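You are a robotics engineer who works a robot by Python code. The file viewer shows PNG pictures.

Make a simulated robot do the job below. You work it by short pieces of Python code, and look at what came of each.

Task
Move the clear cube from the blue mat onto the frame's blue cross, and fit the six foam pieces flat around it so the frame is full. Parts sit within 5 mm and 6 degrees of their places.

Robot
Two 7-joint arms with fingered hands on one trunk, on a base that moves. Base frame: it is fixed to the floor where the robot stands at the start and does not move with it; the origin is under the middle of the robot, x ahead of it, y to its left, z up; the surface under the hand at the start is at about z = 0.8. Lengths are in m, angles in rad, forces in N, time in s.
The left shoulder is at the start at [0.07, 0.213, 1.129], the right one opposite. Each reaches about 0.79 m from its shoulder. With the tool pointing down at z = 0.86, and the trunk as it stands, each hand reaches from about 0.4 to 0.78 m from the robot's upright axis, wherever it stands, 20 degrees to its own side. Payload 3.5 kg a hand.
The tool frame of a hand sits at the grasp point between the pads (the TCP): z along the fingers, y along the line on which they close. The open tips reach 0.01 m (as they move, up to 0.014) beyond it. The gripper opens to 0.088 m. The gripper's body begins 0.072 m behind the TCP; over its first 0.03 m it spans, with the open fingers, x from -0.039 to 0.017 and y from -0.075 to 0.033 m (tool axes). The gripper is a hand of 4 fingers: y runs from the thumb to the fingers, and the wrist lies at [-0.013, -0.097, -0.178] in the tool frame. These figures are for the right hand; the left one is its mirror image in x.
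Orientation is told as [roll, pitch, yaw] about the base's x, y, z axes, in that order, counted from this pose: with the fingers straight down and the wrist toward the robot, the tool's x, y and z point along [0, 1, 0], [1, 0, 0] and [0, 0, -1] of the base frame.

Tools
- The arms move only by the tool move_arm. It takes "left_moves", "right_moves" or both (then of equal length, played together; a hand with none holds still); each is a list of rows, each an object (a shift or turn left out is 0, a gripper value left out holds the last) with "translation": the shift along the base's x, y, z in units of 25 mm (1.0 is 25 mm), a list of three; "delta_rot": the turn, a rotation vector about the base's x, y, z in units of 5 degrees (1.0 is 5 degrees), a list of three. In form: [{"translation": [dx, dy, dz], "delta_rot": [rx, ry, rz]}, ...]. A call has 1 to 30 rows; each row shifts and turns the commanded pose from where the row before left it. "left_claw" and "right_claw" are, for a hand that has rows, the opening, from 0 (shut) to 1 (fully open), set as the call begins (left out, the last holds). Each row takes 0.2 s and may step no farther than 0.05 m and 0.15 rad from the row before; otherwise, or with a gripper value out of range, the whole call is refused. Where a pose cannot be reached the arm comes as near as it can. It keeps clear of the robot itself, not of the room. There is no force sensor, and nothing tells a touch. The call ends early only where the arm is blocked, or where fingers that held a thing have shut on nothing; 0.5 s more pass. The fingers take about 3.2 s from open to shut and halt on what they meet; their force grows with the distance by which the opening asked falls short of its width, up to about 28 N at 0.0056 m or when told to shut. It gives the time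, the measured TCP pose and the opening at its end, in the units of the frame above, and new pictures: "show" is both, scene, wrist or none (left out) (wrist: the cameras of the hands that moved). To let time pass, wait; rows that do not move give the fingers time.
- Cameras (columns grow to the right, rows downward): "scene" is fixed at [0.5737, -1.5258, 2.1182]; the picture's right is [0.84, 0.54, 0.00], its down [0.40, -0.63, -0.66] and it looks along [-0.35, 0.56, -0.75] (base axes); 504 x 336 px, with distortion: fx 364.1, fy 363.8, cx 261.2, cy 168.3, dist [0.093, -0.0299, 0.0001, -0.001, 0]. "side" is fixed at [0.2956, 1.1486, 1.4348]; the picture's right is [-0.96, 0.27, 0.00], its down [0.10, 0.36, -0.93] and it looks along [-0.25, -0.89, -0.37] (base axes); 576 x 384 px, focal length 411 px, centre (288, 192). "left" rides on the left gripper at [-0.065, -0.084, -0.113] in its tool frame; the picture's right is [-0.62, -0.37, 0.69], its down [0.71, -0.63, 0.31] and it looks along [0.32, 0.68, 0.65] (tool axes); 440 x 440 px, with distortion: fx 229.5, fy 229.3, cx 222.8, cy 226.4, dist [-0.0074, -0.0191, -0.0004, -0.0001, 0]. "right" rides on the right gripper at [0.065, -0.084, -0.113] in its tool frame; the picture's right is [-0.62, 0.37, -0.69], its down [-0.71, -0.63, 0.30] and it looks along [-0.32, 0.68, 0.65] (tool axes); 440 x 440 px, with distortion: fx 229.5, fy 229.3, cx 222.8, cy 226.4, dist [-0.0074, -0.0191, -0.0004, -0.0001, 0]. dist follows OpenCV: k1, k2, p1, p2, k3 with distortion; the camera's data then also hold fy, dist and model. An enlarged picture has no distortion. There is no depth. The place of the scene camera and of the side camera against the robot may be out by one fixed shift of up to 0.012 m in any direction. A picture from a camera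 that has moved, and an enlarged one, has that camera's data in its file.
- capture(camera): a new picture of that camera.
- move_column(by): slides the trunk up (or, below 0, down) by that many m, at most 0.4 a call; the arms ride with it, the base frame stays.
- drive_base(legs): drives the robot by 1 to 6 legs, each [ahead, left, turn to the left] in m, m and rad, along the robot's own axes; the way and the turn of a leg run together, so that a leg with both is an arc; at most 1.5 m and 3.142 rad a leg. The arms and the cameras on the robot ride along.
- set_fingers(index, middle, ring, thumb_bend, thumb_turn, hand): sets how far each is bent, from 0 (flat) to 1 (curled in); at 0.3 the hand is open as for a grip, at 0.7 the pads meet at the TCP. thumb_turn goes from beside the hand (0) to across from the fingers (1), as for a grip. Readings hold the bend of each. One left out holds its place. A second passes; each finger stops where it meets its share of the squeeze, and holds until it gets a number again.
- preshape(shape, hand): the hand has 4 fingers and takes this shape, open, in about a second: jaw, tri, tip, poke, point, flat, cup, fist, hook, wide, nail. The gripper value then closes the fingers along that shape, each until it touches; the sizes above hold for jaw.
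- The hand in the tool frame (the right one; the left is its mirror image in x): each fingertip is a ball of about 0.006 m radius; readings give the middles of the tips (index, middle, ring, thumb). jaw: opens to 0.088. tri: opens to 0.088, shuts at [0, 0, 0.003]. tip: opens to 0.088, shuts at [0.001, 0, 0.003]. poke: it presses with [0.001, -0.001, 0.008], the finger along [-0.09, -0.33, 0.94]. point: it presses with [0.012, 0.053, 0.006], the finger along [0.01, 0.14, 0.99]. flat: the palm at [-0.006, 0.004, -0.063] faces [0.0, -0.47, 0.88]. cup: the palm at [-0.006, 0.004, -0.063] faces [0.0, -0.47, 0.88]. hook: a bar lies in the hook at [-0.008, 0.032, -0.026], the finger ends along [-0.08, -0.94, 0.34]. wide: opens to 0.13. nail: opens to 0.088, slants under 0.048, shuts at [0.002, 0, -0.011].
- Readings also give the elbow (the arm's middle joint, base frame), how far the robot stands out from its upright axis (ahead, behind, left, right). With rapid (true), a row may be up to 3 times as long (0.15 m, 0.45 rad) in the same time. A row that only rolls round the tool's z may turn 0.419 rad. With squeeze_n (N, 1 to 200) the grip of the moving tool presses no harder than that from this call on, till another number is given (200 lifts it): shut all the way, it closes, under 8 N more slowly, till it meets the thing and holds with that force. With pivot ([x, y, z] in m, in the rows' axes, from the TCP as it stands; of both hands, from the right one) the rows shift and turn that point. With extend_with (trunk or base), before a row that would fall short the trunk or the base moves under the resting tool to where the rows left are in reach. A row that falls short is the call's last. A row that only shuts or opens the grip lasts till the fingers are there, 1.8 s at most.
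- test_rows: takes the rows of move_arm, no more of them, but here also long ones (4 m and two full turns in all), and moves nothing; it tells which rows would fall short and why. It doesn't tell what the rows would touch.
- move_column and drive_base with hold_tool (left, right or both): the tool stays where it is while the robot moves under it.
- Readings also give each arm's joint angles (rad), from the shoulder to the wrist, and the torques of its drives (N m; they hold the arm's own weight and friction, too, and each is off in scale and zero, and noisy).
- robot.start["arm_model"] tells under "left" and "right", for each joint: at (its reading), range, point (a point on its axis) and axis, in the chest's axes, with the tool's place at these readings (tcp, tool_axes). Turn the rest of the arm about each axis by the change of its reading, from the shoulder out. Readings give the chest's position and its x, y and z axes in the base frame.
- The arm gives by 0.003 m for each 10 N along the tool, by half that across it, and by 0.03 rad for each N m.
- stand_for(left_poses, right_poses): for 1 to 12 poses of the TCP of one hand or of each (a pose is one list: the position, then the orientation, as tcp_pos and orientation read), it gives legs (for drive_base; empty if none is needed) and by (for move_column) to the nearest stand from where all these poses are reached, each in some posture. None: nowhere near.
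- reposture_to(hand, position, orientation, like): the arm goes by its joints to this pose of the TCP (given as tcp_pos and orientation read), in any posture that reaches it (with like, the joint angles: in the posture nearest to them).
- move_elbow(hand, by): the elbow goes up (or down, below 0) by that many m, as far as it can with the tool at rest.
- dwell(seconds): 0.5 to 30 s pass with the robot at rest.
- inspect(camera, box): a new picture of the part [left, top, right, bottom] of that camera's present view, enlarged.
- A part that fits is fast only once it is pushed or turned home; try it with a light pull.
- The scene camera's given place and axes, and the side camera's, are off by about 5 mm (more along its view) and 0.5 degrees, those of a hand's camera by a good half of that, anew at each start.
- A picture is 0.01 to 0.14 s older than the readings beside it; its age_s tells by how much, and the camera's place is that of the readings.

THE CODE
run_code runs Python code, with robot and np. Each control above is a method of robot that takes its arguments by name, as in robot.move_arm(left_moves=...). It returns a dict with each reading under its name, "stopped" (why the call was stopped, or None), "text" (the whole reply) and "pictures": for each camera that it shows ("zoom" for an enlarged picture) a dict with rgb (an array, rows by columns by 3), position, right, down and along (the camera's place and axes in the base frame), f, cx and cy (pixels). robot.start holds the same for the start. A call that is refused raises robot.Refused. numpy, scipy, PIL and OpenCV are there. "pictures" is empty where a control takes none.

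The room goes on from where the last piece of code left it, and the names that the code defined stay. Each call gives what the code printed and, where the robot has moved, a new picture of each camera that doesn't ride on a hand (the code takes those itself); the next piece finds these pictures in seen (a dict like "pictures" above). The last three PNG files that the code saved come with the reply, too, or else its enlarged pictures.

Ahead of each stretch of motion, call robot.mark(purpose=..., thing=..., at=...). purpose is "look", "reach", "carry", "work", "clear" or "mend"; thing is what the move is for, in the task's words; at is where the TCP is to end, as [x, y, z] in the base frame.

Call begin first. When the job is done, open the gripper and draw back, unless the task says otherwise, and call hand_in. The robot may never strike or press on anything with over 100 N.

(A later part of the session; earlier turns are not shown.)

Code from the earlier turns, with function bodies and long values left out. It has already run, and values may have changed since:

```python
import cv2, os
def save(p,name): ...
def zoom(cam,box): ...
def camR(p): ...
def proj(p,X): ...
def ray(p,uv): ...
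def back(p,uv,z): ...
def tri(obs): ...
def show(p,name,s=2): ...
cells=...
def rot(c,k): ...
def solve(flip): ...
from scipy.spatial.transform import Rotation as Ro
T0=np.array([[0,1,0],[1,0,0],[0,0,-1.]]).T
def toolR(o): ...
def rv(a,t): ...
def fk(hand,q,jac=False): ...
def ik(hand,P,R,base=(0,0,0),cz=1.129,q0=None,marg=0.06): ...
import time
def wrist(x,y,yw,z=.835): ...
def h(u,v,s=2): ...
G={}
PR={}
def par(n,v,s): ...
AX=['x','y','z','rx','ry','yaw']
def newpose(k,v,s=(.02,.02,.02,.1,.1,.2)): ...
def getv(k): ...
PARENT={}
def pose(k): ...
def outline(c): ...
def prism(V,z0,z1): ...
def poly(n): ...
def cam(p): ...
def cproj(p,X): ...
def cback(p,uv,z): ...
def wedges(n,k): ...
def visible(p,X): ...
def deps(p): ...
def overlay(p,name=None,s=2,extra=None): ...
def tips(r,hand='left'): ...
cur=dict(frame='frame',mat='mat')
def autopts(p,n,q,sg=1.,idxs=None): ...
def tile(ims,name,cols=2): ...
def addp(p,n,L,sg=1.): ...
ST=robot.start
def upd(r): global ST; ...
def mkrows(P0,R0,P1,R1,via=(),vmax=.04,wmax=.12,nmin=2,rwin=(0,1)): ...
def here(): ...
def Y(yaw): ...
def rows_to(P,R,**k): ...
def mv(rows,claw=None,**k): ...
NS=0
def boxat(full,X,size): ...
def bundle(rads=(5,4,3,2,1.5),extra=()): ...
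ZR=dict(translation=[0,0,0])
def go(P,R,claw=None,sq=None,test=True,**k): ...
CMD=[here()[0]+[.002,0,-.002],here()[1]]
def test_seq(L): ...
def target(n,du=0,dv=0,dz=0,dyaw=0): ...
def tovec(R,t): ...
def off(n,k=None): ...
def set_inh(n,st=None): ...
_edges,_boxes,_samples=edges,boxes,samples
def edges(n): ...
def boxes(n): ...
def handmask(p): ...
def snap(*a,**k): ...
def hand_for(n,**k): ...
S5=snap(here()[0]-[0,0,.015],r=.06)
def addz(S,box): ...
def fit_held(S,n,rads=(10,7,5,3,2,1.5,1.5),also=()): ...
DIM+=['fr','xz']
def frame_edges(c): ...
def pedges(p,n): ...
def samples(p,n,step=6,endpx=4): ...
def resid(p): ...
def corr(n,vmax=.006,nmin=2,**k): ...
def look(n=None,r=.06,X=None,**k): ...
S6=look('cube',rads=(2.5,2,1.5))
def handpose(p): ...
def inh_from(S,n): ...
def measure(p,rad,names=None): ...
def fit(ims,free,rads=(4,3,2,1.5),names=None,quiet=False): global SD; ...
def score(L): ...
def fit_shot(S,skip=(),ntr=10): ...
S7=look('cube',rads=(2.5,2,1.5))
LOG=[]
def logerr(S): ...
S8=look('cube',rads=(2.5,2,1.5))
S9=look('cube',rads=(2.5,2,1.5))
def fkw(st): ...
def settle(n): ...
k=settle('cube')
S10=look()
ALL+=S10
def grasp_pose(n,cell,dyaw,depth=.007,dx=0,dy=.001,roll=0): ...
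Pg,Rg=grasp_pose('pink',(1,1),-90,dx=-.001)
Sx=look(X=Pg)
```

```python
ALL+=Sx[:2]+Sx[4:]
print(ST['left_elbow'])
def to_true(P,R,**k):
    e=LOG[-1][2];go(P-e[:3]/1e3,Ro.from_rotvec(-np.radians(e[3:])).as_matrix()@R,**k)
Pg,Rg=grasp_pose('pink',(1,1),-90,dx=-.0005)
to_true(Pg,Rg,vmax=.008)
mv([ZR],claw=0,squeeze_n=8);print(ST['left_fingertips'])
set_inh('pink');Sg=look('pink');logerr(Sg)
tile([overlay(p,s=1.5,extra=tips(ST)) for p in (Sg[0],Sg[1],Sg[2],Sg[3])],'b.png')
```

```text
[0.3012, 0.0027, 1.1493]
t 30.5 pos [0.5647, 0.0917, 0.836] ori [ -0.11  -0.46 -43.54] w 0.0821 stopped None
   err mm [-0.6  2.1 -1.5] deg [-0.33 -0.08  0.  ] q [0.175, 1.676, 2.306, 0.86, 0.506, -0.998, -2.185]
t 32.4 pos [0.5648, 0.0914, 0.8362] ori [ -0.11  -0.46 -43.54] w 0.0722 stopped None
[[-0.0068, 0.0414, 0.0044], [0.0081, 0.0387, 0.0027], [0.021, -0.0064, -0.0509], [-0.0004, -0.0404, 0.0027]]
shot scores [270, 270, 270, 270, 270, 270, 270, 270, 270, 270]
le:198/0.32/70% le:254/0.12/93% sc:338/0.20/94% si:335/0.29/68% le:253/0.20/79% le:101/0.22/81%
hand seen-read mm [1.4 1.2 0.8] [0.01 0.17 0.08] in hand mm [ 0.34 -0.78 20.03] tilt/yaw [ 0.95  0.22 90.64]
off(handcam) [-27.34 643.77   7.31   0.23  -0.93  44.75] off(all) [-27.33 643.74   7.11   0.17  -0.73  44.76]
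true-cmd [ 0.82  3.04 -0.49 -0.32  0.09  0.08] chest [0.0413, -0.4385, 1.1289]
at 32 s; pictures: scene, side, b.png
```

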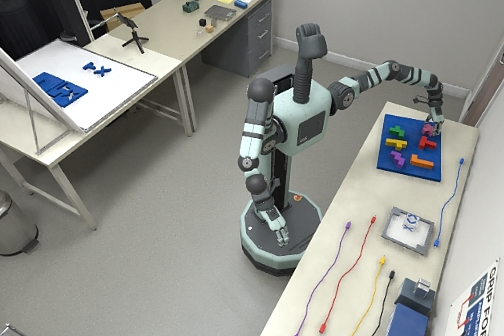

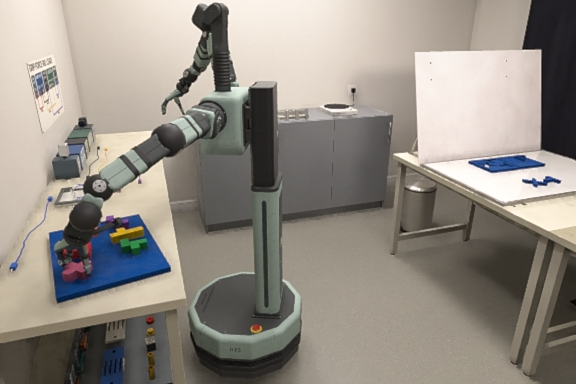

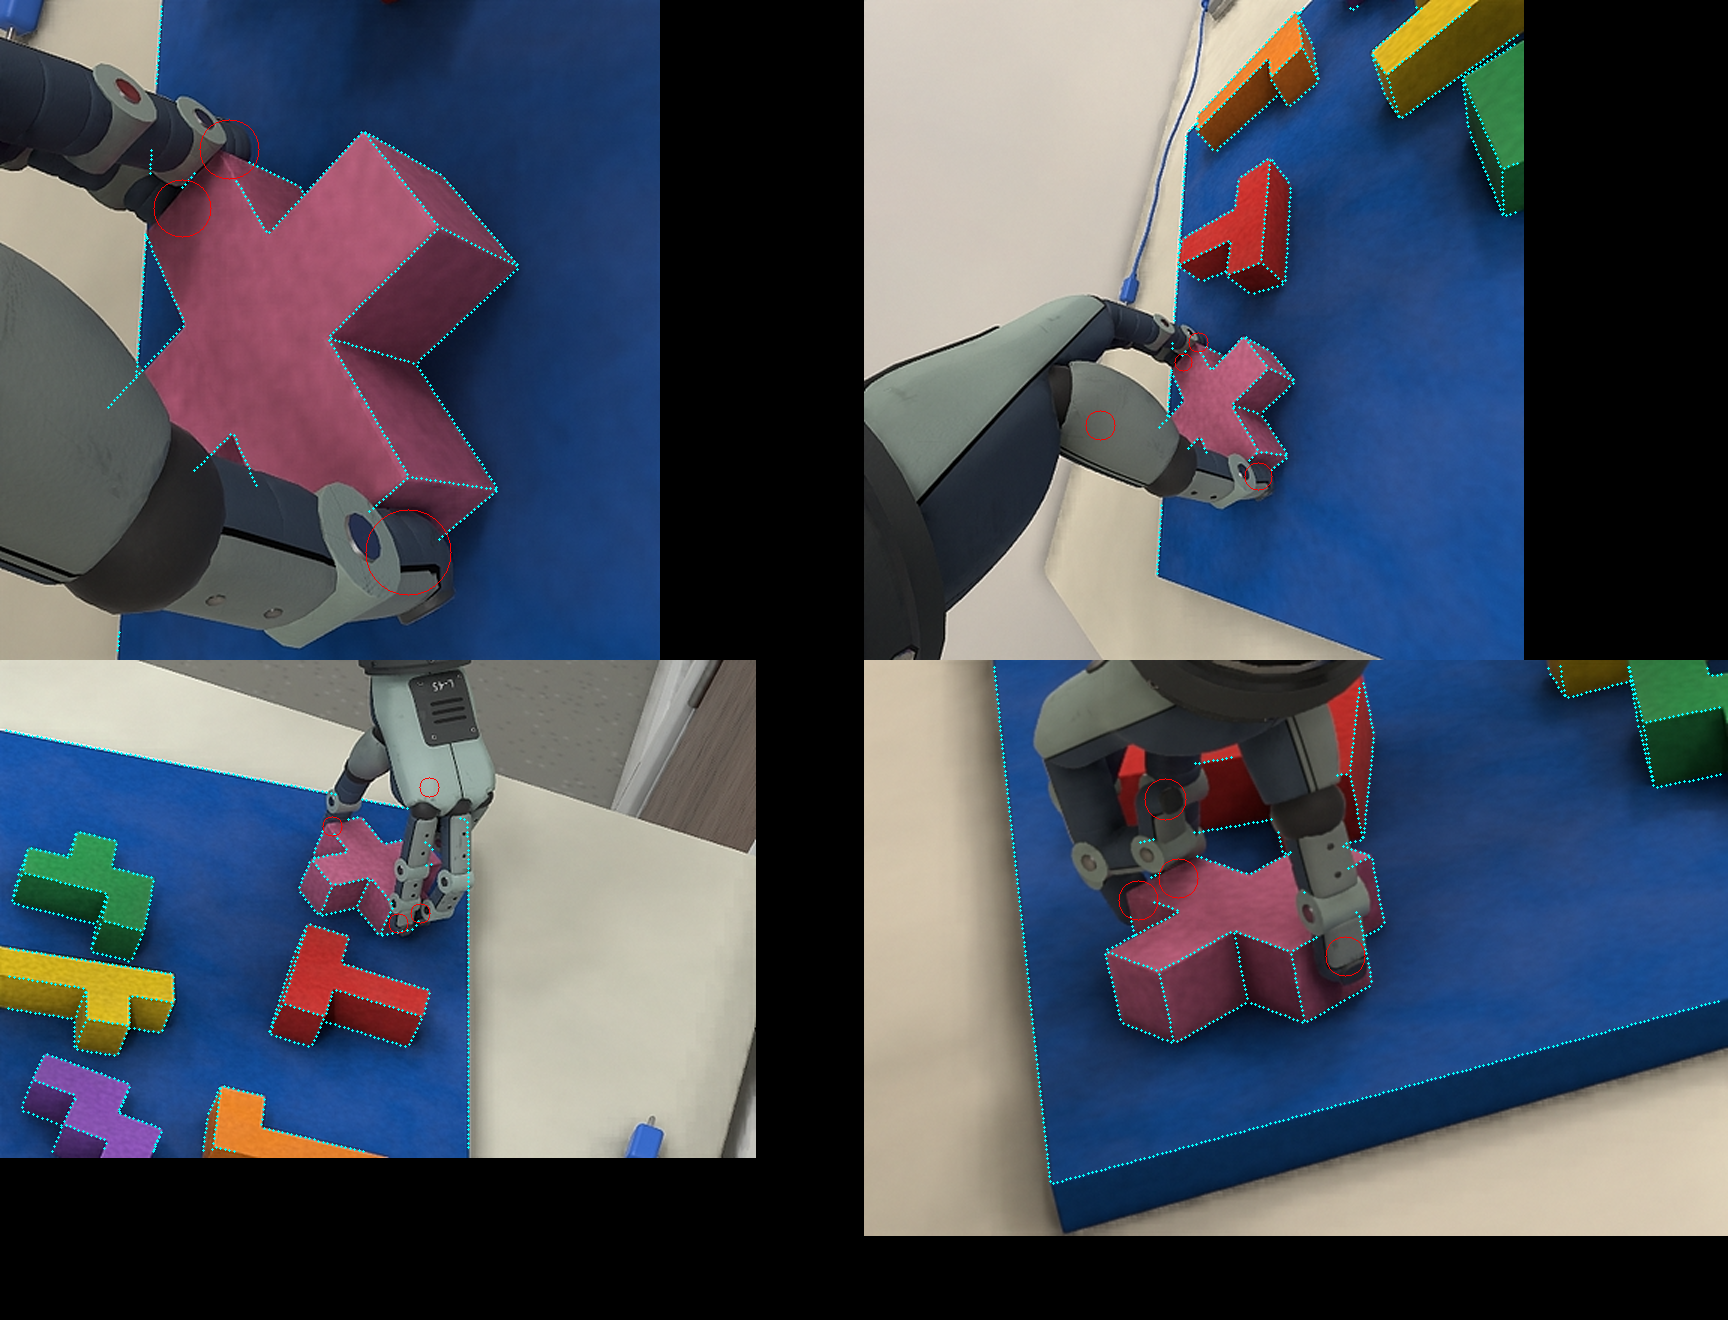

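```python
def carry(n,name,mid=(),zt=.93,lift=.05,**k):
    P,R=hand_for(n,**k)
    robot.mark(purpose="carry",thing=name,at=hand_for(n)[0].tolist())
    go(P,R,via=[CMD[0]+[0,0,lift*.5],[*CMD[0][:2],zt],*mid,[*P[:2],zt+.02],[*P[:2],zt-.03]],vmax=.04,rwin=(.08,.85))
carry('pink','pink foam piece',du=-6,dv=-6,dz=14)
S=look('pink');logerr(S);print(ST['left_fingertips'])
def view(S,idx=(0,1,2,3),s=1.6,name='b.png'): tile([overlay(S[i],s=s) for i in idx],name)
view(S)
```

```text
t 37.5 pos [0.6164, -0.5549, 0.8419] ori [ -0.97  -0.63 -88.29] w 0.073 stopped None
   err mm [ 1.8  0.8 -2. ] deg [-0.41  0.01 -0.07] q [1.405, 0.531, 1.7, 1.197, 0.997, -0.195, -2.075]
shot scores [141, 98, 141, 98, 195, 195, 195, 149, 196, 104]
le:272/0.18/75% le:206/0.30/66% sc:238/0.16/82% si:292/0.23/75% le:178/0.20/78% le:336/0.34/58%
hand seen-read mm [-1.1 -1.1 -0. ] [-0.04  0.08 -0.09] in hand mm [ 0.89 -1.16 20.07] tilt/yaw [ 1.83  0.85 90.39]
off(handcam) [-4.84 -6.4  11.64  0.14 -0.61 -0.58] off(all) [-4.83 -6.12 11.95  0.17 -0.77 -0.42]
true-cmd [ 0.67 -0.31 -2.   -0.46  0.1  -0.16] chest [0.0418, -0.4428, 1.1295]
[[-0.0068, 0.0414, 0.0044], [0.0081, 0.0387, 0.0027], [0.0211, -0.0037, -0.055], [-0.0004, -0.0404, 0.0027]]
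at 37 s; pictures: scene, side, b.png
```

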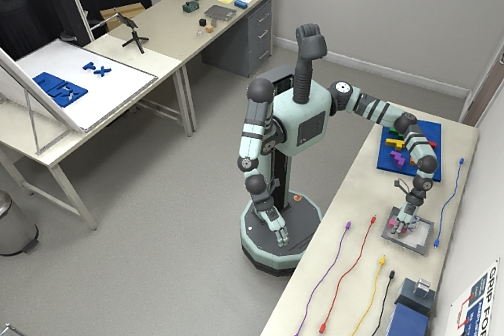

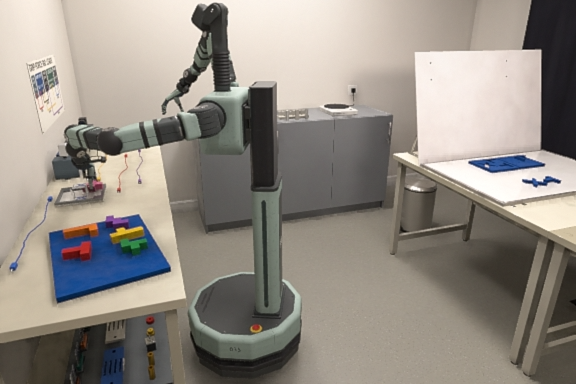

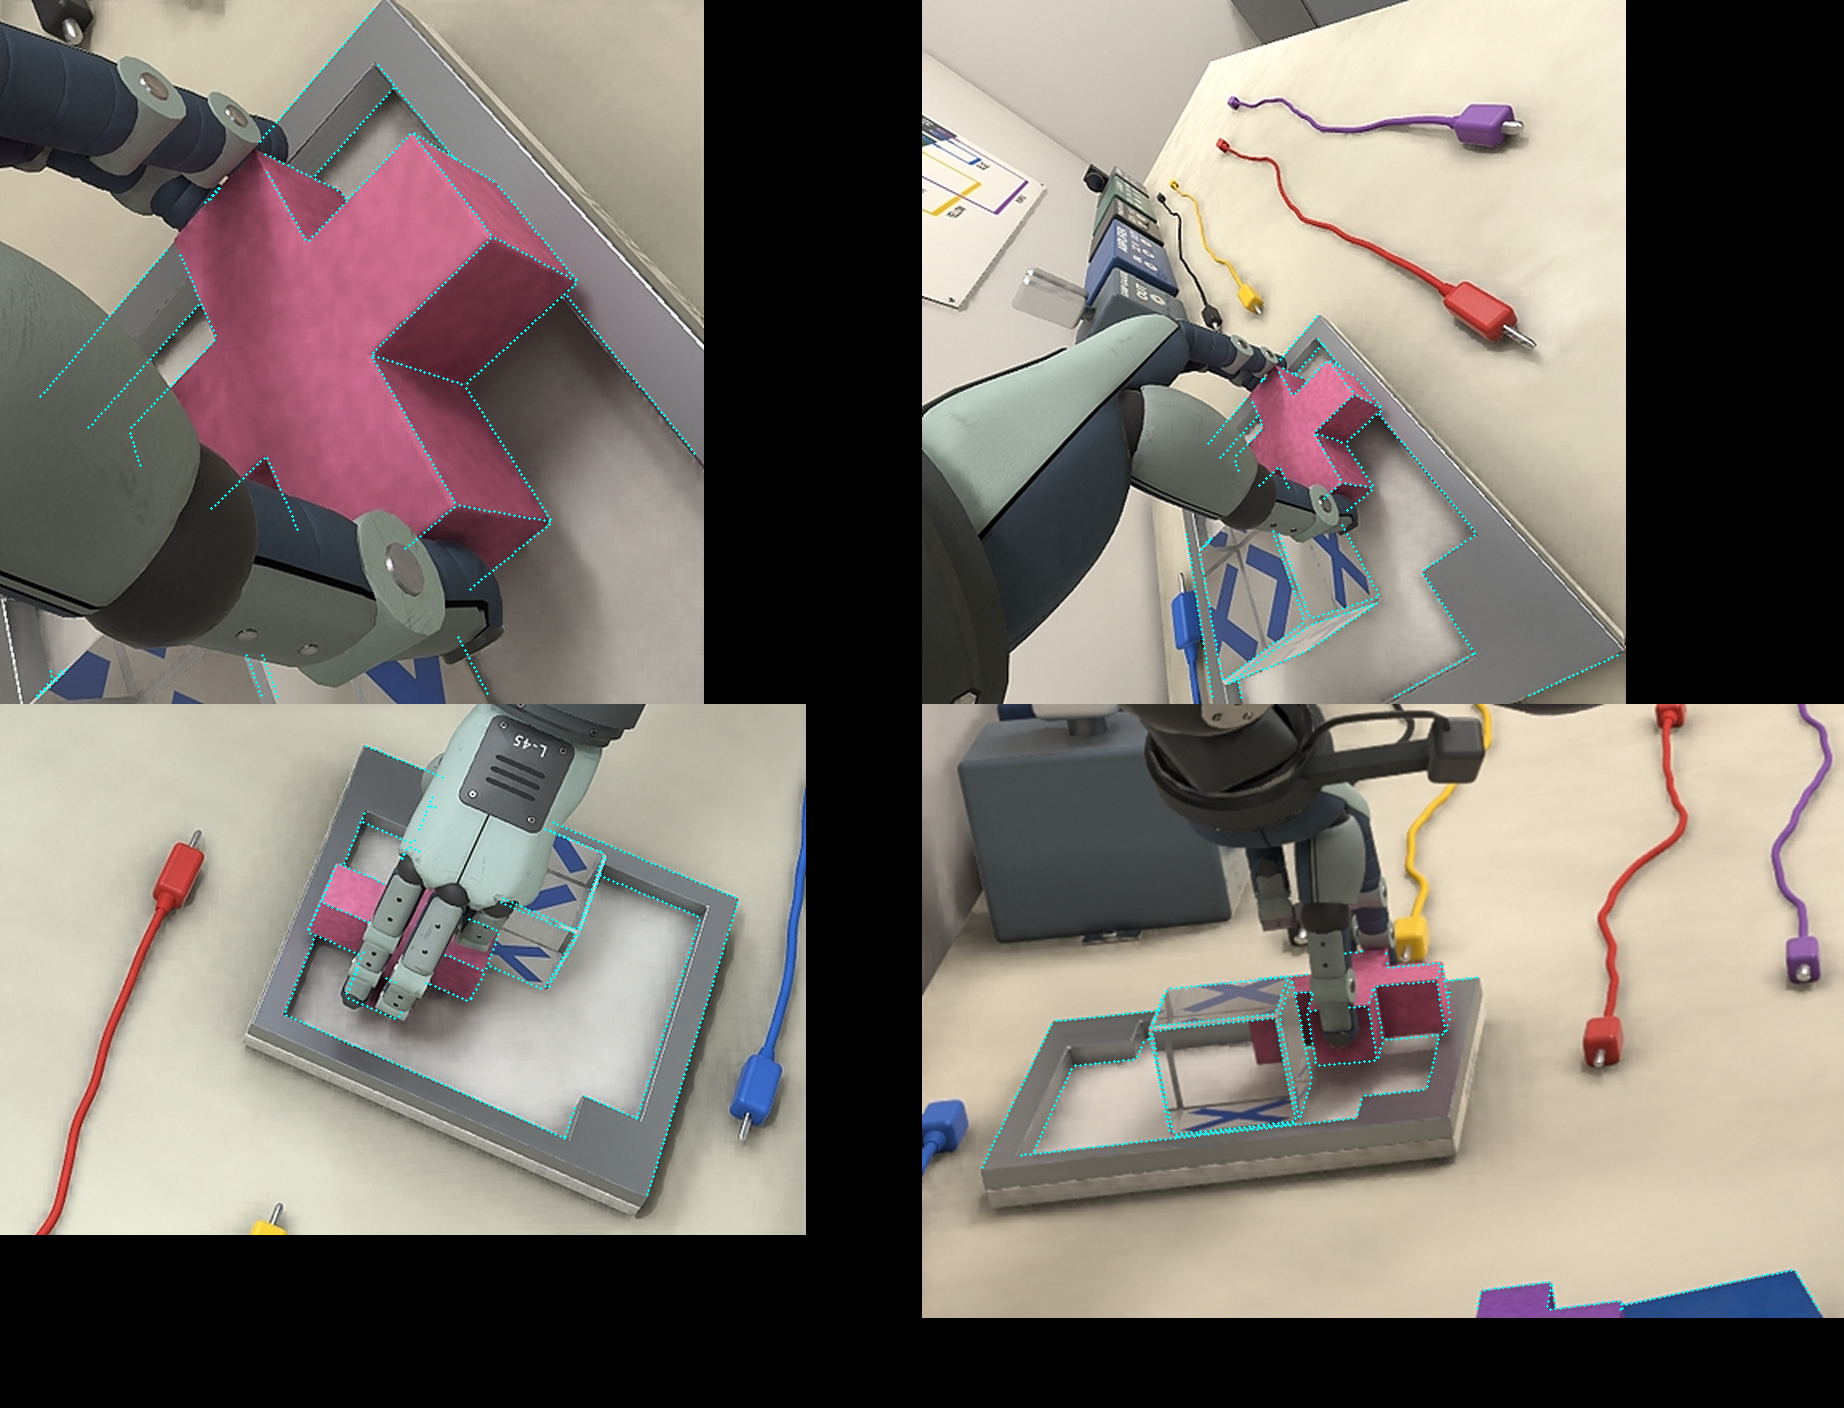

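```python
def handmask(p):
    st=p['st'];P,R=np.array(st['left_tcp_pos']),toolR(st['left_orientation']);tp=np.array(st['left_fingertips']);m=np.zeros(p['rgb'].shape[:2],np.uint8)
    tm=np.array([0,tp[3,1]*.1-.027,-.043]);tk=np.array([0,tp[3,1]*.45-.018,-.017])
    caps=[(tp[3],tk,.007,.0095),(tk,tm,.009,.011),(tm,[0,-.022,-.07],.011,.0165),([.008,.012,-.068],[.012,-.07,-.14],.02,.03),([.012,-.07,-.14],[.013,-.097,-.178],.04,.04)]
    for i,bx in enumerate((-.012,.009)):
        if tp[i,2]>-.02:
            k=np.array([(bx+tp[i,0])/2,(.025 if i==0 else .036)+tp[i,1]*.4,-.028]);caps+=[(tp[i],k,.006,.007),(k,[bx,.025,-.06],.007,.008)]
    Rc,tc=cam(p)
    for a,b,ra,rb in caps:
        for s in np.linspace(0,1,14):
            X=P+R@(np.array(a)*(1-s)+np.array(b)*s);z=(X-tc)@Rc[2]
            if z>.04:u=cproj(p,X)[0];cv2.circle(m,(int(u[0]),int(u[1])),int(p['f']*(ra+(rb-ra)*s)/z),1,-1)
    p['mask']=m>0
ALL+=S
for p in ALL:
    if 'st' in p:handmask(p)
t0=time.time();bundle((2,1.5,1.5));print(time.time()-t0,off('pink'),off('cube'))
view(S,(0,5),2.2)
```

```text
sc:215/0.06/99% si:285/0.10/95% ri:146/0.05/97% sc:442/0.17/91% sc:446/0.25/74% si:754/0.18/85% si:755/0.21/81% si:490/0.25/78% si:596/0.19/84% le:284/0.12/100% le:312/0.11/91% le:266/0.17/89% ri:324/0.17/73% sc:52/0.29/100% si:17/0.11/100% le:111/0.07/84% le:367/0.09/84% le:352/0.13/84% sc:301/0.19/91% si:468/0.17/81% le:613/0.17/76% le:245/0.05/84% le:354/0.11/94% le:236/0.09/86% le:242/0.12/90% sc:225/0.13/91% si:258/0.14/75% le:318/0.11/83% le:301/0.06/95% le:159/0.20/88% le:198/0.09/87% le:232/0.08/88% le:246/0.08/93% sc:230/0.12/82% si:255/0.14/87% le:286/0.07/94% le:310/0.05/96% le:239/0.08/85% le:251/0.08/94% sc:227/0.14/78% si:248/0.12/89% le:301/0.08/96% le:317/0.05/96% le:267/0.10/92% le:265/0.12/86% sc:240/0.15/76%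 si:276/0.16/85% le:317/0.10/93% le:328/0.08/95% le:243/0.27/68% le:264/0.12/90% le:294/0.16/78% le:146/0.16/78% le:274/0.21/75% le:213/0.28/67% sc:236/0.14/83% si:287/0.19/79% le:166/0.16/78% le:324/0.35/60%
cam_scene [-0.0006  0.0126 -0.0089 -0.0007 -0.0014 -0.0038]
cam_side [ 0.0022  0.0071  0.0113 -0.0048 -0.0027  0.0001]
cam_left [ 0.0031 -0.0012  0.0073 -0.0002  0.0005 -0.0007]
cam_right [ 0.001  -0.0013 -0.0021 -0.0019 -0.0021 -0.0057]
frame [ 0.656  -0.5347  0.8099  0.      0.      0.043 ]
mat [ 0.5154 -0.0398  0.      0.      0.      0.253 ]
green0 [ 0.4337 -0.0049  0.      0.      0.      0.1831]
pink_s15 [ 0.616  -0.5545  0.8219  0.005  -0.0114  0.0365]
yellow0 [ 0.4578 -0.0891  0.      0.      0.      0.3265]
red0 [ 0.5757 -0.0122  0.      0.      0.      0.0926]
purple0 [ 0.4965 -0.1856  0.      0.      0.      0.0379]
orange0 [ 0.5893 -0.1513  0.      0.      0.      0.2143]
cube_p12 [-0.0003  0.0245 -0.0004  0.      0.     -0.0019]
matz [0.     0.     0.8165 0.     0.     0.    ]
{'P': 24.0, 'g': 0.55, 'H': 23.93, 'C': 47.21, 'fi': 72.79, 'fo': 83.95, 'fb': 48.68, 'wh': 8.41, 'xu': 0.03, 'xv': 23.95, 'xl': 24.91, 'xw': 4.13, 'ma': 139.87, 'mb': 200.04, 'cc': 1.25, 'fr': -0.23, 'xz': 0.09}
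10.33821415901184 [-4.86 -6.06 12.04  0.26 -0.66 -0.38] [-0.26  0.47 -0.44  0.    0.   -0.11]
at 37 s; pictures: b.png
```

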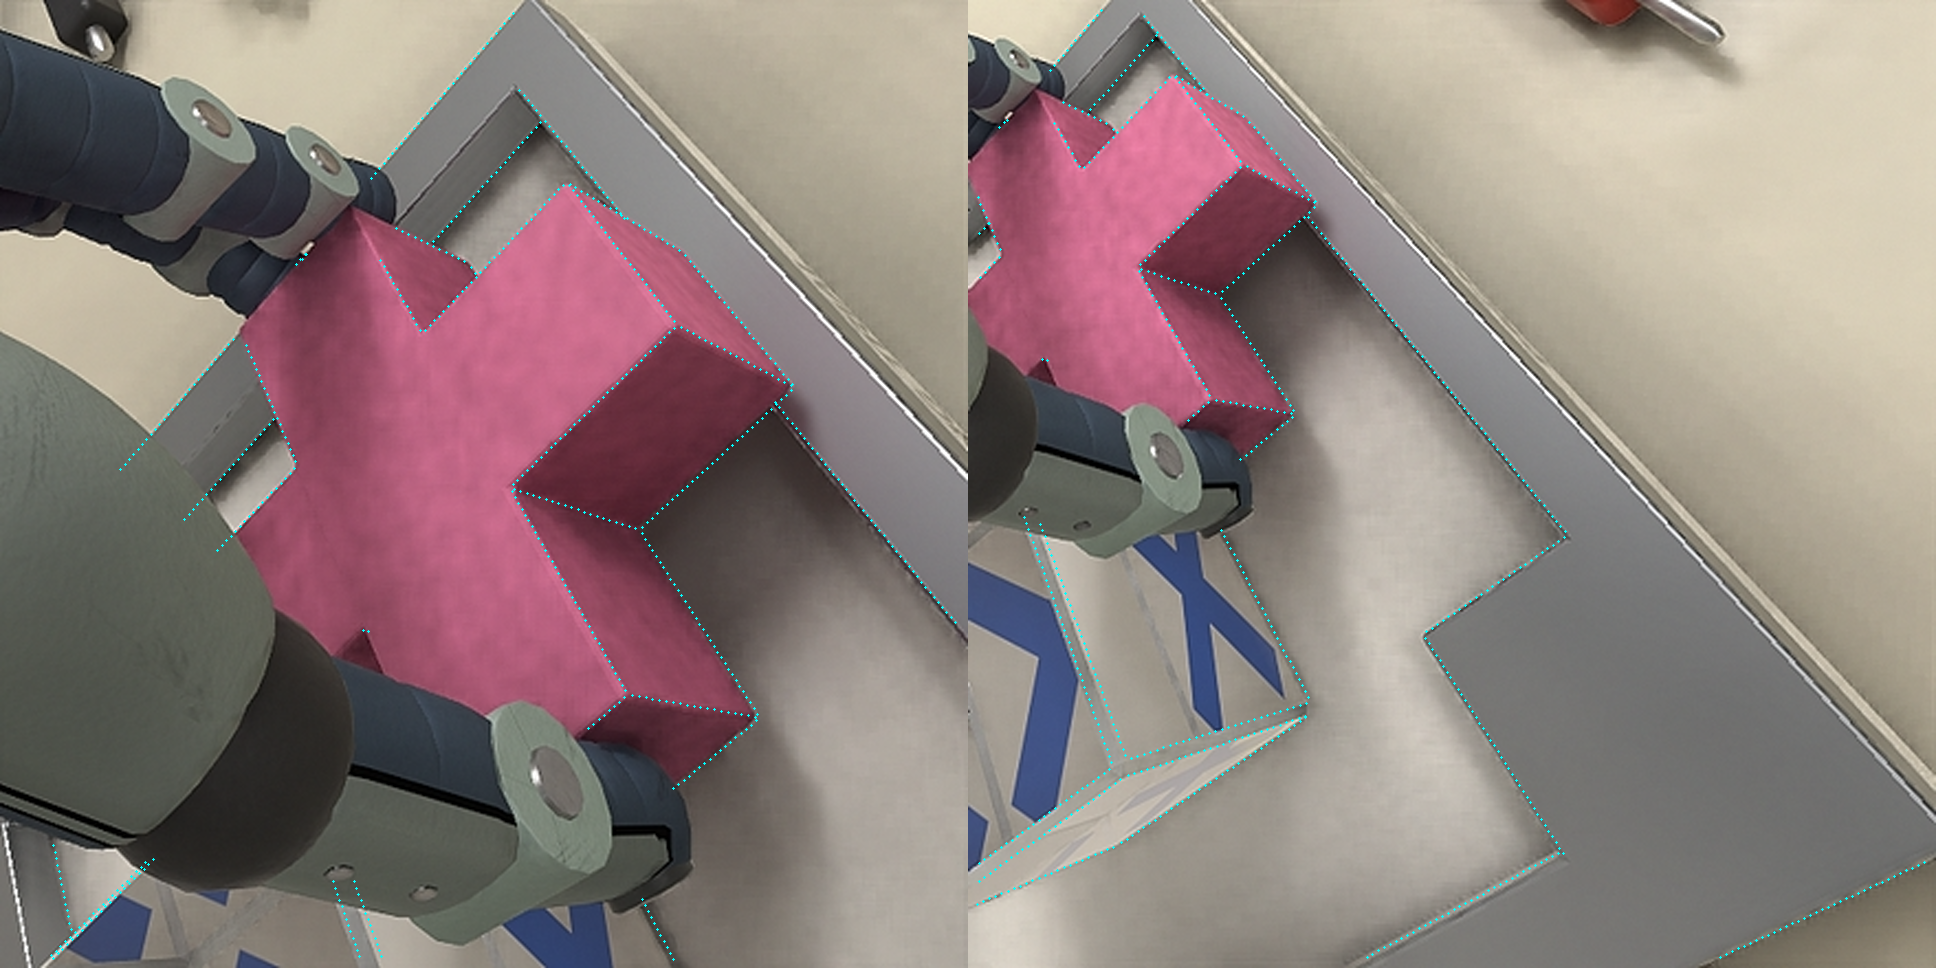

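```python
addz(S,[290,310,370,390]);addz(S,[360,360,440,440])
tile([cv2.resize(S[6]['rgb'],None,fx=2,fy=2,interpolation=cv2.INTER_CUBIC),overlay(S[6]),cv2.resize(S[7]['rgb'],None,fx=2,fy=2,interpolation=cv2.INTER_CUBIC),overlay(S[7])],'b.png')
print(S[6]['f'],(cam(S[6])[1]-pose('frame')[1])@pose('frame')[0])
```

```text
1197.8 [-0.1034  0.0633  0.1399]
at 37 s; pictures: b.png
```

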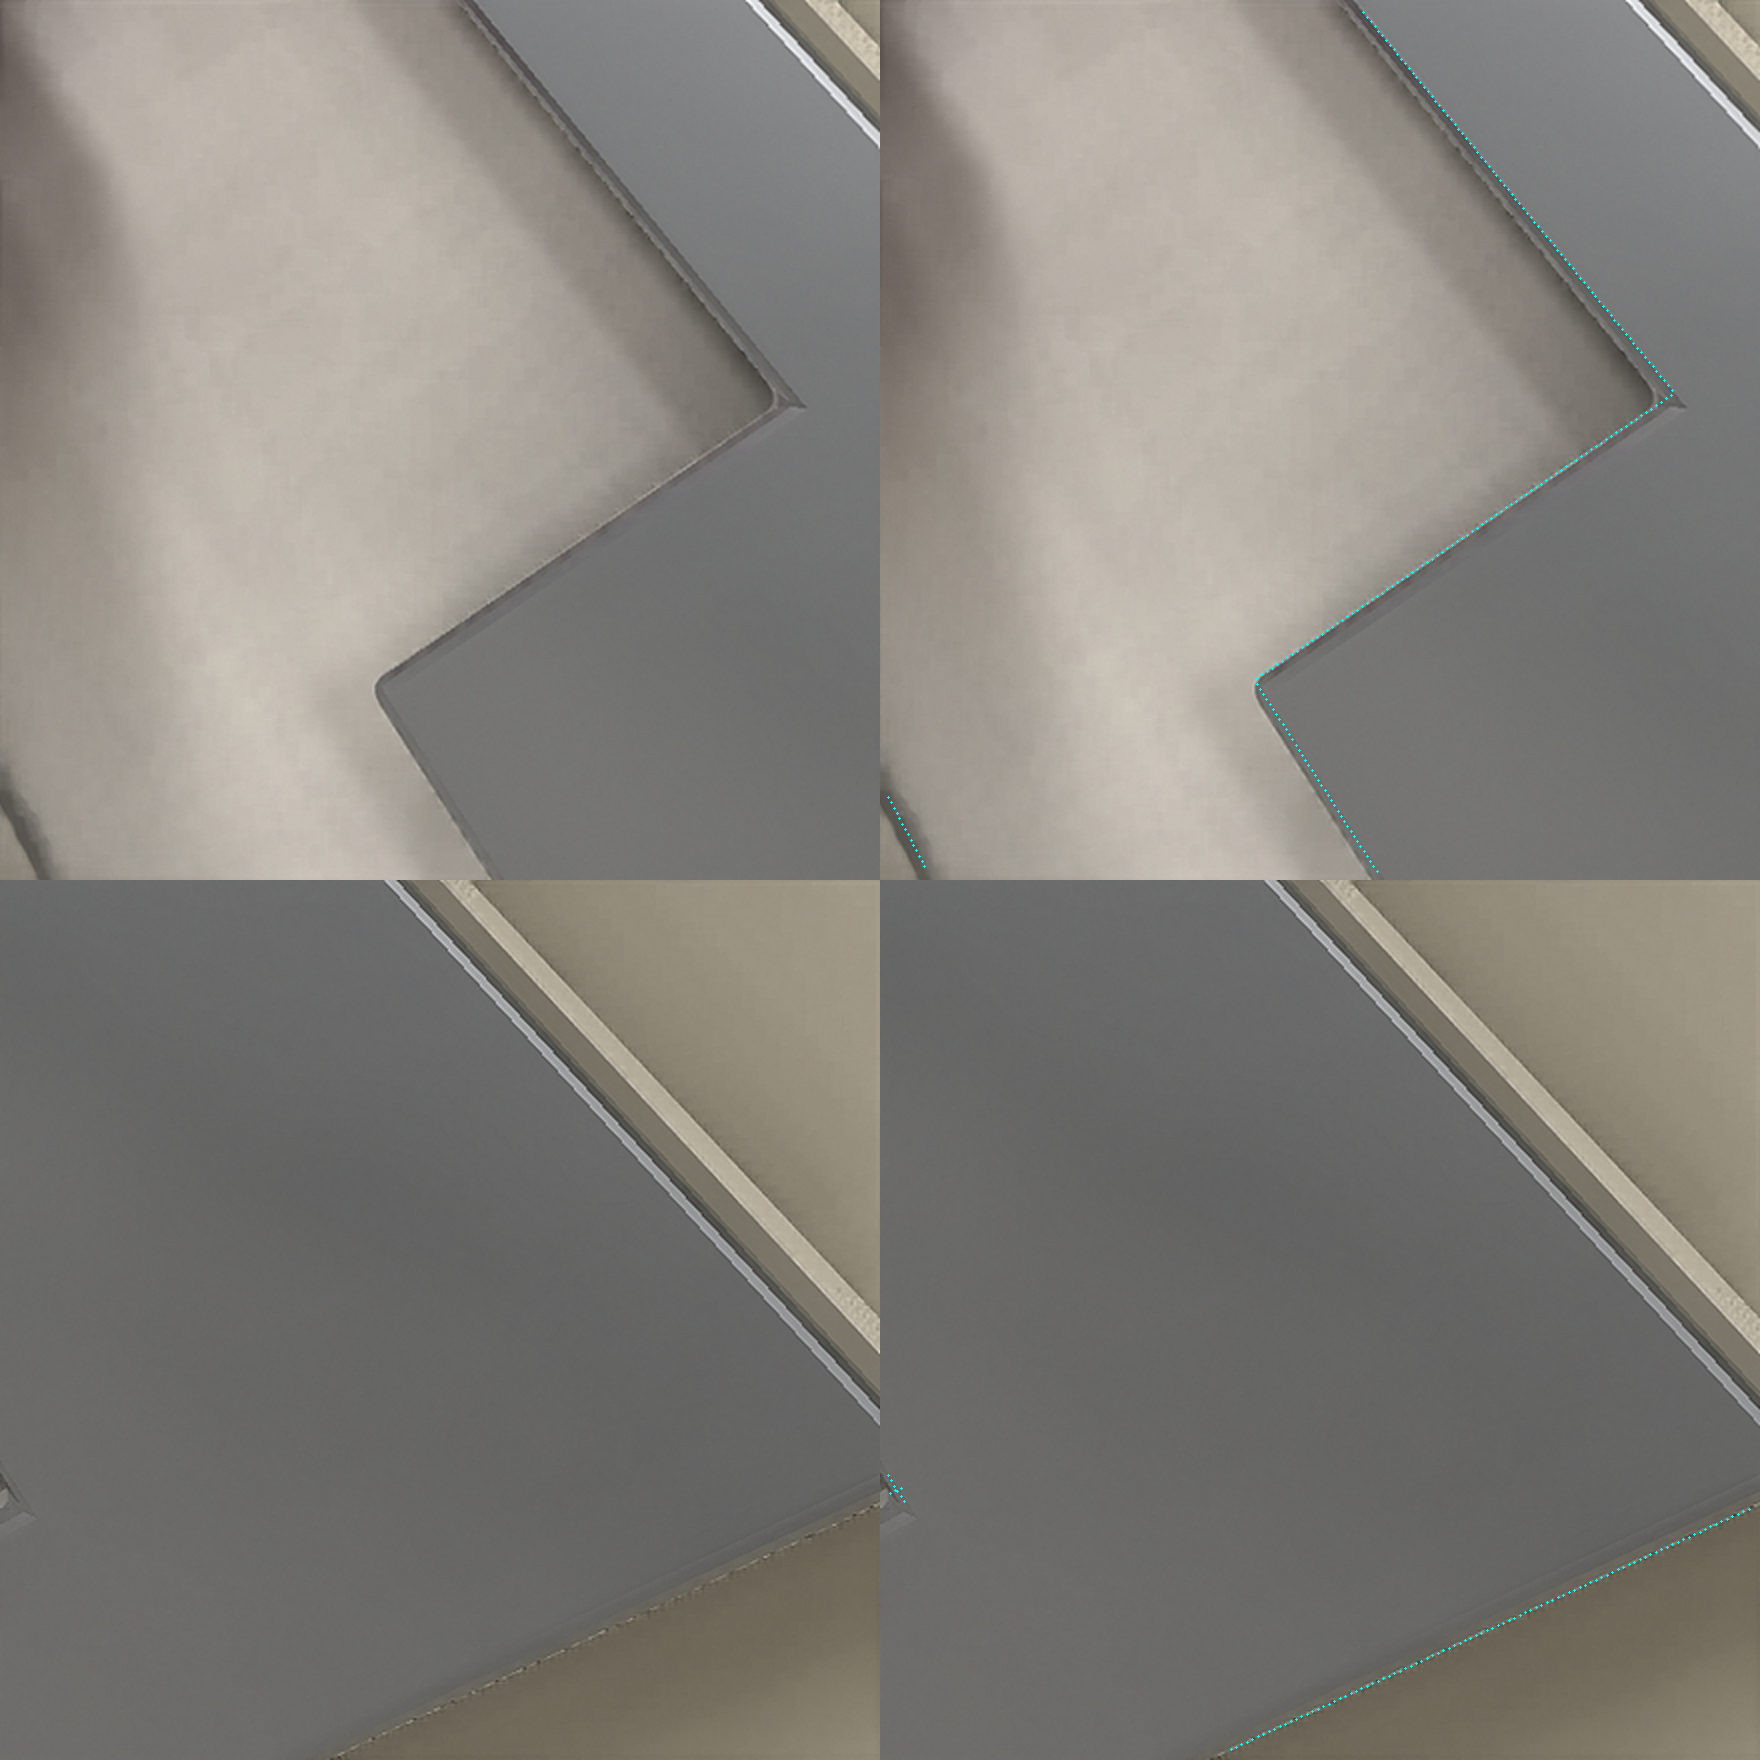

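```python
par('fr',.0009,.0001);par('ft',.0009,.0003);DIM.append('ft')
def frame_edges(c):
    E=_edges('frame').copy();r=G['fr'];use=np.zeros(len(E),bool);use[16:24]=True;use[36:]=True;E[36:,:,2]=G['xz'];X=[];V=E.copy();XV=[]
    for i in [*range(8),*range(24,28)]:
        d=E[i,1]-E[i,0];d/=np.linalg.norm(d);m=np.array([d[1],-d[0],0])*(1 if i>=24 else -1)
        X.append(E[i]-G['ft']*m)
        C=E[i]-r*m-[0,0,r];a,b=(c-C[0])@m,c[2]-C[0,2]
        if a<0: E[i]=C+r*(b*m+np.array([0,0,-a]))/np.hypot(a,b);use[i]=True
    return np.r_[E,X],np.r_[use,[True]*12],np.r_[V,X]
def pedges(p,n):
    R,t=pose(p['objs'][n])
    if n=='frame':
        E,use,V=frame_edges((cam(p)[1]-t)@R)
        if not(p['cam']=='left' and p['f']>400):use[48:]=False
        return E@R.T+t,use,V@R.T+t
    E=edges(n)@R.T+t;use=np.ones(len(E),bool)
    if n=='cube':use[:8]=False
    return E,use,E
def samples(p,n,step=6,endpx=4):
    E,use,V=pedges(p,n);Rc,tc=cam(p);A=cproj(p,E[:,0]);B=cproj(p,E[:,1]);ei=[];tt=[];dz=(E-tc)@Rc[2];H_,W_=p['rgb'].shape[:2]
    use=use&(np.maximum(A,B).min(1)>0)&(np.minimum(A,B)[:,0]<W_)&(np.minimum(A,B)[:,1]<H_)
    for i in np.where(use)[0]:
        L=np.linalg.norm(B[i]-A[i])
        if L<2*endpx+1 or L>6000 or dz[i].min()<.02:continue
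        m=max(1,int((L-2*endpx)/step));u=(endpx+(np.arange(m)+.5)*(L-2*endpx)/m)/L;ei+=[i]*m;tt+=list(u*dz[i,0]/(u*dz[i,0]+(1-u)*dz[i,1]))
    if not ei: return np.zeros(0,int),np.zeros(0),np.zeros((0,2)),np.zeros((0,2))
    ei=np.array(ei);tt=np.array(tt);X=E[ei,0]+(E[ei,1]-E[ei,0])*tt[:,None];uv=cproj(p,X);T=(B-A)[ei];T/=np.linalg.norm(T,axis=1,keepdims=True)
    X=V[ei,0]+(V[ei,1]-V[ei,0])*tt[:,None]
    ok=(uv[:,0]>4)&(uv[:,0]<W_-4)&(uv[:,1]>4)&(uv[:,1]<H_-4)
    if 'mask' in p: ok[ok]&=~p['mask'][uv[ok,1].astype(int),uv[ok,0].astype(int)]
    if ok.any(): ok[ok]&=visible(p,X[ok])
    return ei[ok],tt[ok],uv[ok],T[ok]
def fit_shot(S,skip=(),ntr=10):
    sh=S[0]['shot'];L=[p for p in S if p['cam']=='left'];res=[];rs=np.random.RandomState(0)
    nm=[n for n in S[1]['objs'] if n not in skip and len(samples(S[1],n)[0])]
    for tr in range(ntr):
        newpose(sh,[0]*6,[.001]*3+[.003]*3)
        if tr:
            v=np.array(max(res)[1]) if tr>=4 else np.zeros(6)
            d=S[0]['R0']@np.array([[1,0,0],[-1,0,0],[0,1,0],[0,-1,0],[0,0,1],[0,0,-1]][(tr-4)%6])*.0006 if tr>=4 else rs.randn(3)*.0008
            for a_,x in zip(AX,v+np.r_[d,0,0,0]):G[sh+'.'+a_]=x
        if tr<4:fit(L,[sh],rads=(8,5,3) if tr%2==0 else (4,3),names=[n for n in nm if n!='cube'],quiet=True)
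        fit(L,[sh],rads=(2,1.5,1.5),names=nm,quiet=True);res.append((score(L),getv(sh).tolist()))
    print('shot scores',[round(r[0]) for r in res])
    for a_,v in zip(AX,max(res)[1]):G[sh+'.'+a_]=v
def fixed_only(S,n):
    k=cur[n];v=getv(k);fit([p for p in S if p['cam']!='left'],[k+'.x',k+'.y',k+'.z'],rads=(2,1.5,1.5),names=[n],quiet=True);o=off(n)
    for a_,x in zip(AX,v):G[k+'.'+a_]=x
    return o[:3]
ALL0=ALL;ALL=[p for p in ALL0 if not any(p is q for q in S)];G['wh']=.0088;G['fo']=.0841
bundle((2,1.5,1.5))
fit_held(S,'pink',rads=(3,2,1.5));print(fixed_only(S,'pink'))
view(S,(0,6),2)
```

```text
sc:213/0.07/98% si:285/0.10/96% ri:146/0.12/93% sc:443/0.17/91% sc:445/0.25/76% si:754/0.18/84% si:755/0.21/81% si:490/0.24/79% si:596/0.19/84% le:284/0.11/100% le:312/0.11/91% le:266/0.17/89% ri:326/0.15/75% sc:52/0.28/100% si:17/0.06/100% le:111/0.07/84% le:367/0.09/83% le:352/0.13/86% sc:301/0.18/90% si:468/0.17/81% le:613/0.17/76% le:244/0.04/84% le:354/0.11/94% le:285/0.14/79% le:243/0.15/86% sc:224/0.13/90% si:257/0.18/73% le:475/0.22/64% le:417/0.10/85% le:190/0.22/83% le:302/0.15/73% le:280/0.10/77% le:245/0.09/92% sc:228/0.14/78% si:254/0.12/83% le:423/0.14/79% le:311/0.05/93% le:290/0.11/74% le:251/0.08/93% sc:225/0.17/79% si:247/0.12/87% le:442/0.13/81% le:317/0.06/96% le:316/0.15/82% le:264/0.13/87% sc:237/0.18/72% si:277/0.16/83% le:456/0.18/81% le:329/0.09/94% le:243/0.27/67% le:264/0.12/90% le:294/0.15/78% le:146/0.15/77%
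cam_scene [ 0.0007  0.0136 -0.0109 -0.0007 -0.0004 -0.0029]
cam_side [ 0.0035  0.0066  0.012  -0.0048 -0.0016  0.0006]
cam_left [ 0.0035 -0.0019  0.0072  0.0007  0.0011 -0.    ]
cam_right [ 0.0011 -0.0009 -0.0014 -0.0029 -0.0024 -0.0054]
frame [ 0.6568 -0.535   0.8097  0.      0.      0.0442]
mat [ 0.5155 -0.0403  0.      0.      0.      0.2542]
green0 [ 0.4337 -0.0055  0.      0.      0.      0.1844]
pink_s15 [ 0.616  -0.5545  0.8219  0.005  -0.0114  0.0365]
yellow0 [ 0.4578 -0.0898  0.      0.      0.      0.3279]
red0 [ 0.5758 -0.0127  0.      0.      0.      0.0939]
purple0 [ 0.4967 -0.1861  0.      0.      0.      0.0393]
orange0 [ 0.5895 -0.1518  0.      0.      0.      0.2155]
cube_p12 [-0.0004  0.0245 -0.0005  0.      0.     -0.001 ]
matz [0.     0.     0.8164 0.     0.     0.    ]
{'P': 24.0, 'g': 0.55, 'H': 23.95, 'C': 47.23, 'fi': 72.82, 'fo': 84.02, 'fb': 48.69, 'wh': 9.11, 'xu': -0.1, 'xv': 23.85, 'xl': 24.91, 'xw': 4.15, 'ma': 139.92, 'mb': 200.11, 'cc': 1.25, 'fr': 1.03, 'xz': 0.19, 'ft': 0.83}
shot scores [450, 125, 279, 124, 409, 295, 352, 350, 398, 446]
le:406/0.32/66% le:211/0.19/80% sc:235/0.16/80% si:286/0.29/68% le:286/0.30/64% le:324/0.29/70% le:144/0.19/76% le:41/0.56/43%
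hand seen-read mm [-0.5 -1.2 -0.2] [ 0.02 -0.03  0.1 ] in hand mm [ 0.73 -1.25 19.99] tilt/yaw [ 1.79  0.78 90.41]
off(handcam) [-5.38 -6.26 11.82  0.15 -0.76 -0.34] off(all) [-5.4  -6.14 12.01  0.15 -0.85 -0.31]
[-5.4  -6.5  12.59]
at 37 s; pictures: b.png
```

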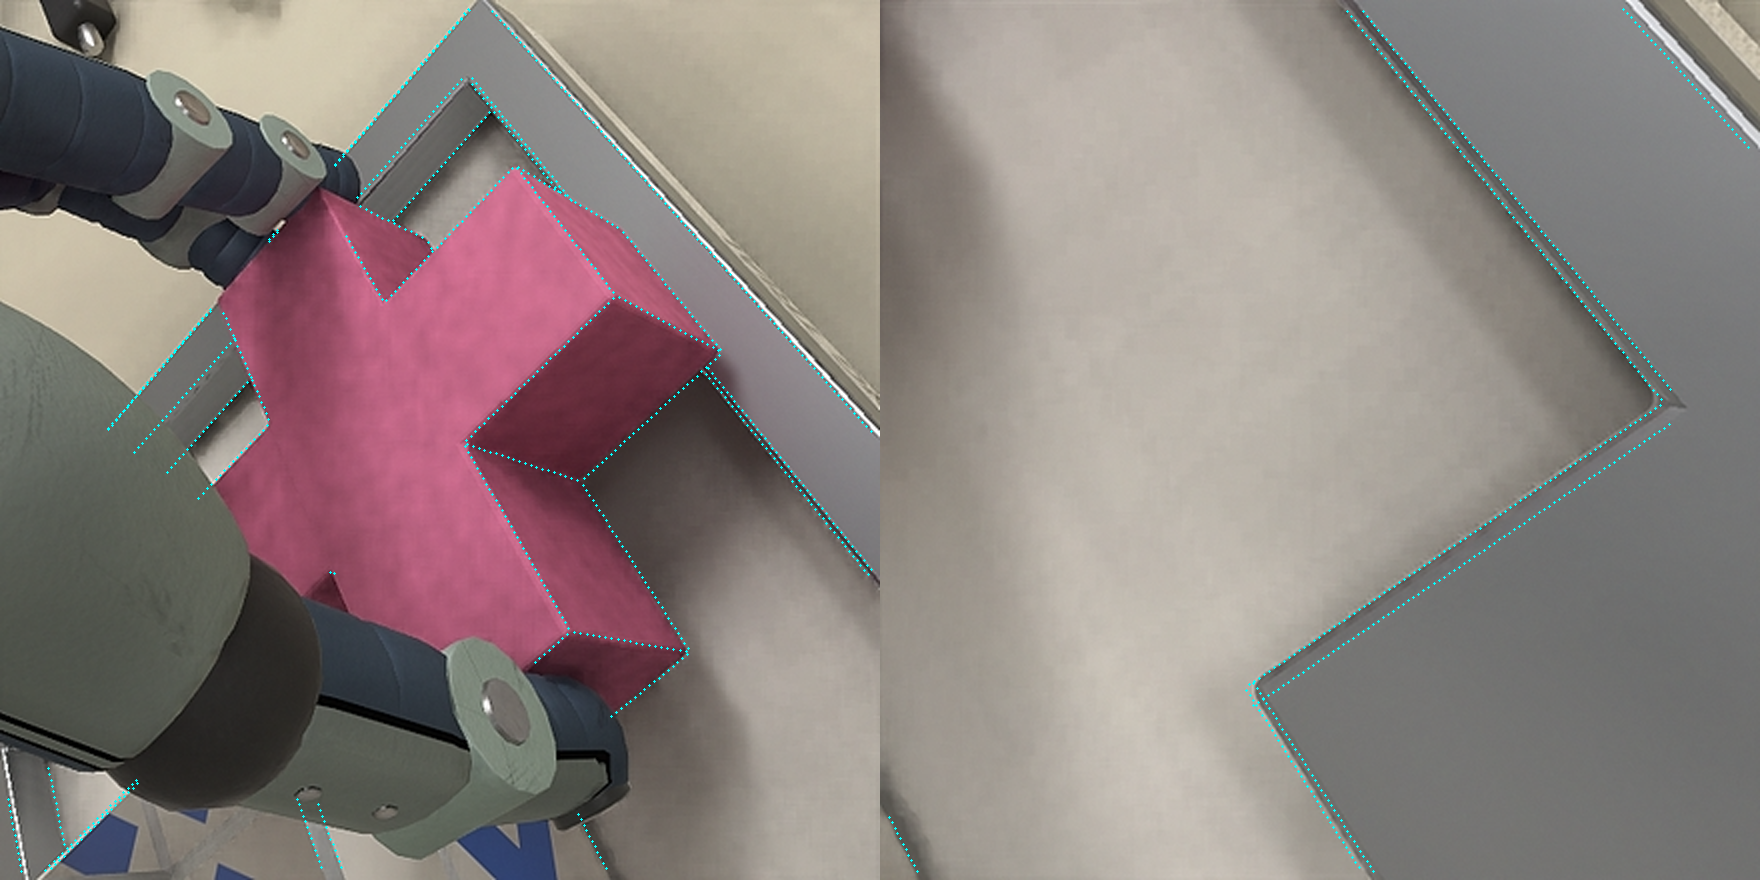

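```python
ALL+=S;bundle((2,1.5,1.5,1.5));print(off('pink'),fixed_only(S,'pink'));inh_from(S,'pink');LOG.pop();logerr(S)
def step(n,ne=1,vmax=.003,nmin=3,via=(),**k):
    # aim the held piece at a target, using the mean arm error of the last ne stops
    P,R=hand_for(n,**k);e=np.mean([l[2] for l in LOG[-ne:]],0);Pc=P-e[:3]/1e3;print('step mm',((Pc-CMD[0])*1e3).round(2))
    go(Pc,Ro.from_rotvec(-np.radians(e[3:])).as_matrix()@R,vmax=vmax,nmin=nmin,test=False,via=[hand_for(n,**v)[0]-e[:3]/1e3 for v in via])
    S=look(n,rads=(6,4,3,2,1.5));logerr(S);print('fixed cams',fixed_only(S,n));return S
S=step('pink',du=-.4,dv=-2.5,dz=10.5)
view(S,(0,5),2)
```

```text
sc:215/0.06/98% si:285/0.09/96% ri:146/0.10/95% sc:443/0.18/91% sc:445/0.25/75% si:754/0.18/84% si:755/0.22/81% si:490/0.25/79% si:596/0.19/84% le:284/0.11/100% le:312/0.10/91% le:266/0.18/89% ri:326/0.16/76% sc:52/0.29/100% si:17/0.04/100% le:111/0.07/84% le:366/0.09/85% le:352/0.13/84% sc:301/0.19/90% si:468/0.17/82% le:612/0.16/76% le:244/0.04/84% le:354/0.11/94% le:282/0.12/87% le:241/0.12/86% sc:225/0.13/90% si:256/0.15/74% le:496/0.17/79% le:470/0.10/86% le:236/0.07/92% le:317/0.17/95% le:287/0.09/82% le:243/0.10/87% sc:230/0.13/81% si:256/0.11/86% le:461/0.09/73% le:310/0.05/96% le:294/0.09/78% le:252/0.08/92% sc:229/0.18/80% si:248/0.11/87% le:471/0.14/78% le:317/0.06/97% le:315/0.09/92% le:265/0.17/81% sc:238/0.25/78% si:277/0.14/87% le:495/0.12/76% le:330/0.09/92% le:243/0.27/68% le:264/0.12/90% le:294/0.16/78% le:146/0.16/78% le:413/0.34/62% le:212/0.21/76% sc:237/0.15/83% si:286/0.19/79% le:286/0.47/52% le:325/0.21/75% le:162/1.14/35% le:101/0.34/62%
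cam_scene [-0.0001  0.0127 -0.0094 -0.0006 -0.0011 -0.0036]
cam_side [ 0.0025  0.007   0.0116 -0.0048 -0.0024  0.0002]
cam_left [ 0.0031 -0.0014  0.0074  0.0003  0.0007 -0.0004]
cam_right [ 0.0007 -0.0013 -0.0017 -0.0023 -0.0026 -0.0058]
frame [ 0.6563 -0.5346  0.8098  0.      0.      0.0434]
mat [ 0.5155 -0.0399  0.      0.      0.      0.2533]
green0 [ 0.4338 -0.0051  0.      0.      0.      0.1835]
pink_s15 [ 0.6158 -0.5545  0.8219  0.0049 -0.0125  0.0379]
yellow0 [ 0.4578 -0.0893  0.      0.      0.      0.3269]
red0 [ 0.5758 -0.0123  0.      0.      0.      0.093 ]
purple0 [ 0.4966 -0.1857  0.      0.      0.      0.0383]
orange0 [ 0.5894 -0.1514  0.      0.      0.      0.2146]
cube_p12 [-0.0003  0.0245 -0.0003  0.      0.     -0.0011]
matz [0.     0.     0.8165 0.     0.     0.    ]
{'P': 24.0, 'g': 0.55, 'H': 23.93, 'C': 47.21, 'fi': 72.78, 'fo': 83.99, 'fb': 48.68, 'wh': 8.9, 'xu': -0.07, 'xv': 23.87, 'xl': 24.9, 'xw': 4.14, 'ma': 139.87, 'mb': 200.05, 'cc': 1.25, 'fr': 0.77, 'xz': 0.12, 'ft': 0.48}
[-5.37 -6.15 12.08  0.25 -0.73 -0.31] [-5.39 -6.4  12.43]
true-cmd [ 0.31  0.03 -1.94 -0.32  0.04  0.02] chest [0.0418, -0.4428, 1.1295]
step mm [ 5.07  3.96 -1.56]
t 38.5 pos [0.6189, -0.5516, 0.8421] ori [ -1.72  -0.29 -87.89] w 0.0731 stopped None
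   err mm [-0.8  0.1 -0.2] deg [0.18 0.06 0.01] q [1.412, 0.525, 1.691, 1.161, 1.004, -0.22, -2.082]
shot scores [442, 251, 442, 328, 374, 440, 439, 435, 441, 441]
le:449/0.25/68% le:220/0.20/80% sc:238/0.15/86% si:279/0.20/75% le:325/0.21/69% le:340/0.35/62%
hand seen-read mm [ 0.9 -0.6 -0.6] [-0.22  0.01  0.03] in hand mm [ 1.14 -1.37 19.93] tilt/yaw [ 1.61  0.85 90.47]
off(handcam) [-0.69 -3.01 11.51  0.26  0.18  0.03] off(all) [-0.75 -2.78 11.77  0.35  0.13  0.11]
true-cmd [ 0.09 -0.48 -0.79 -0.04  0.07  0.04] chest [0.0418, -0.4427, 1.1295]
fixed cams [-0.97 -3.13 12.32]
at 39 s; pictures: scene, side, b.png
```

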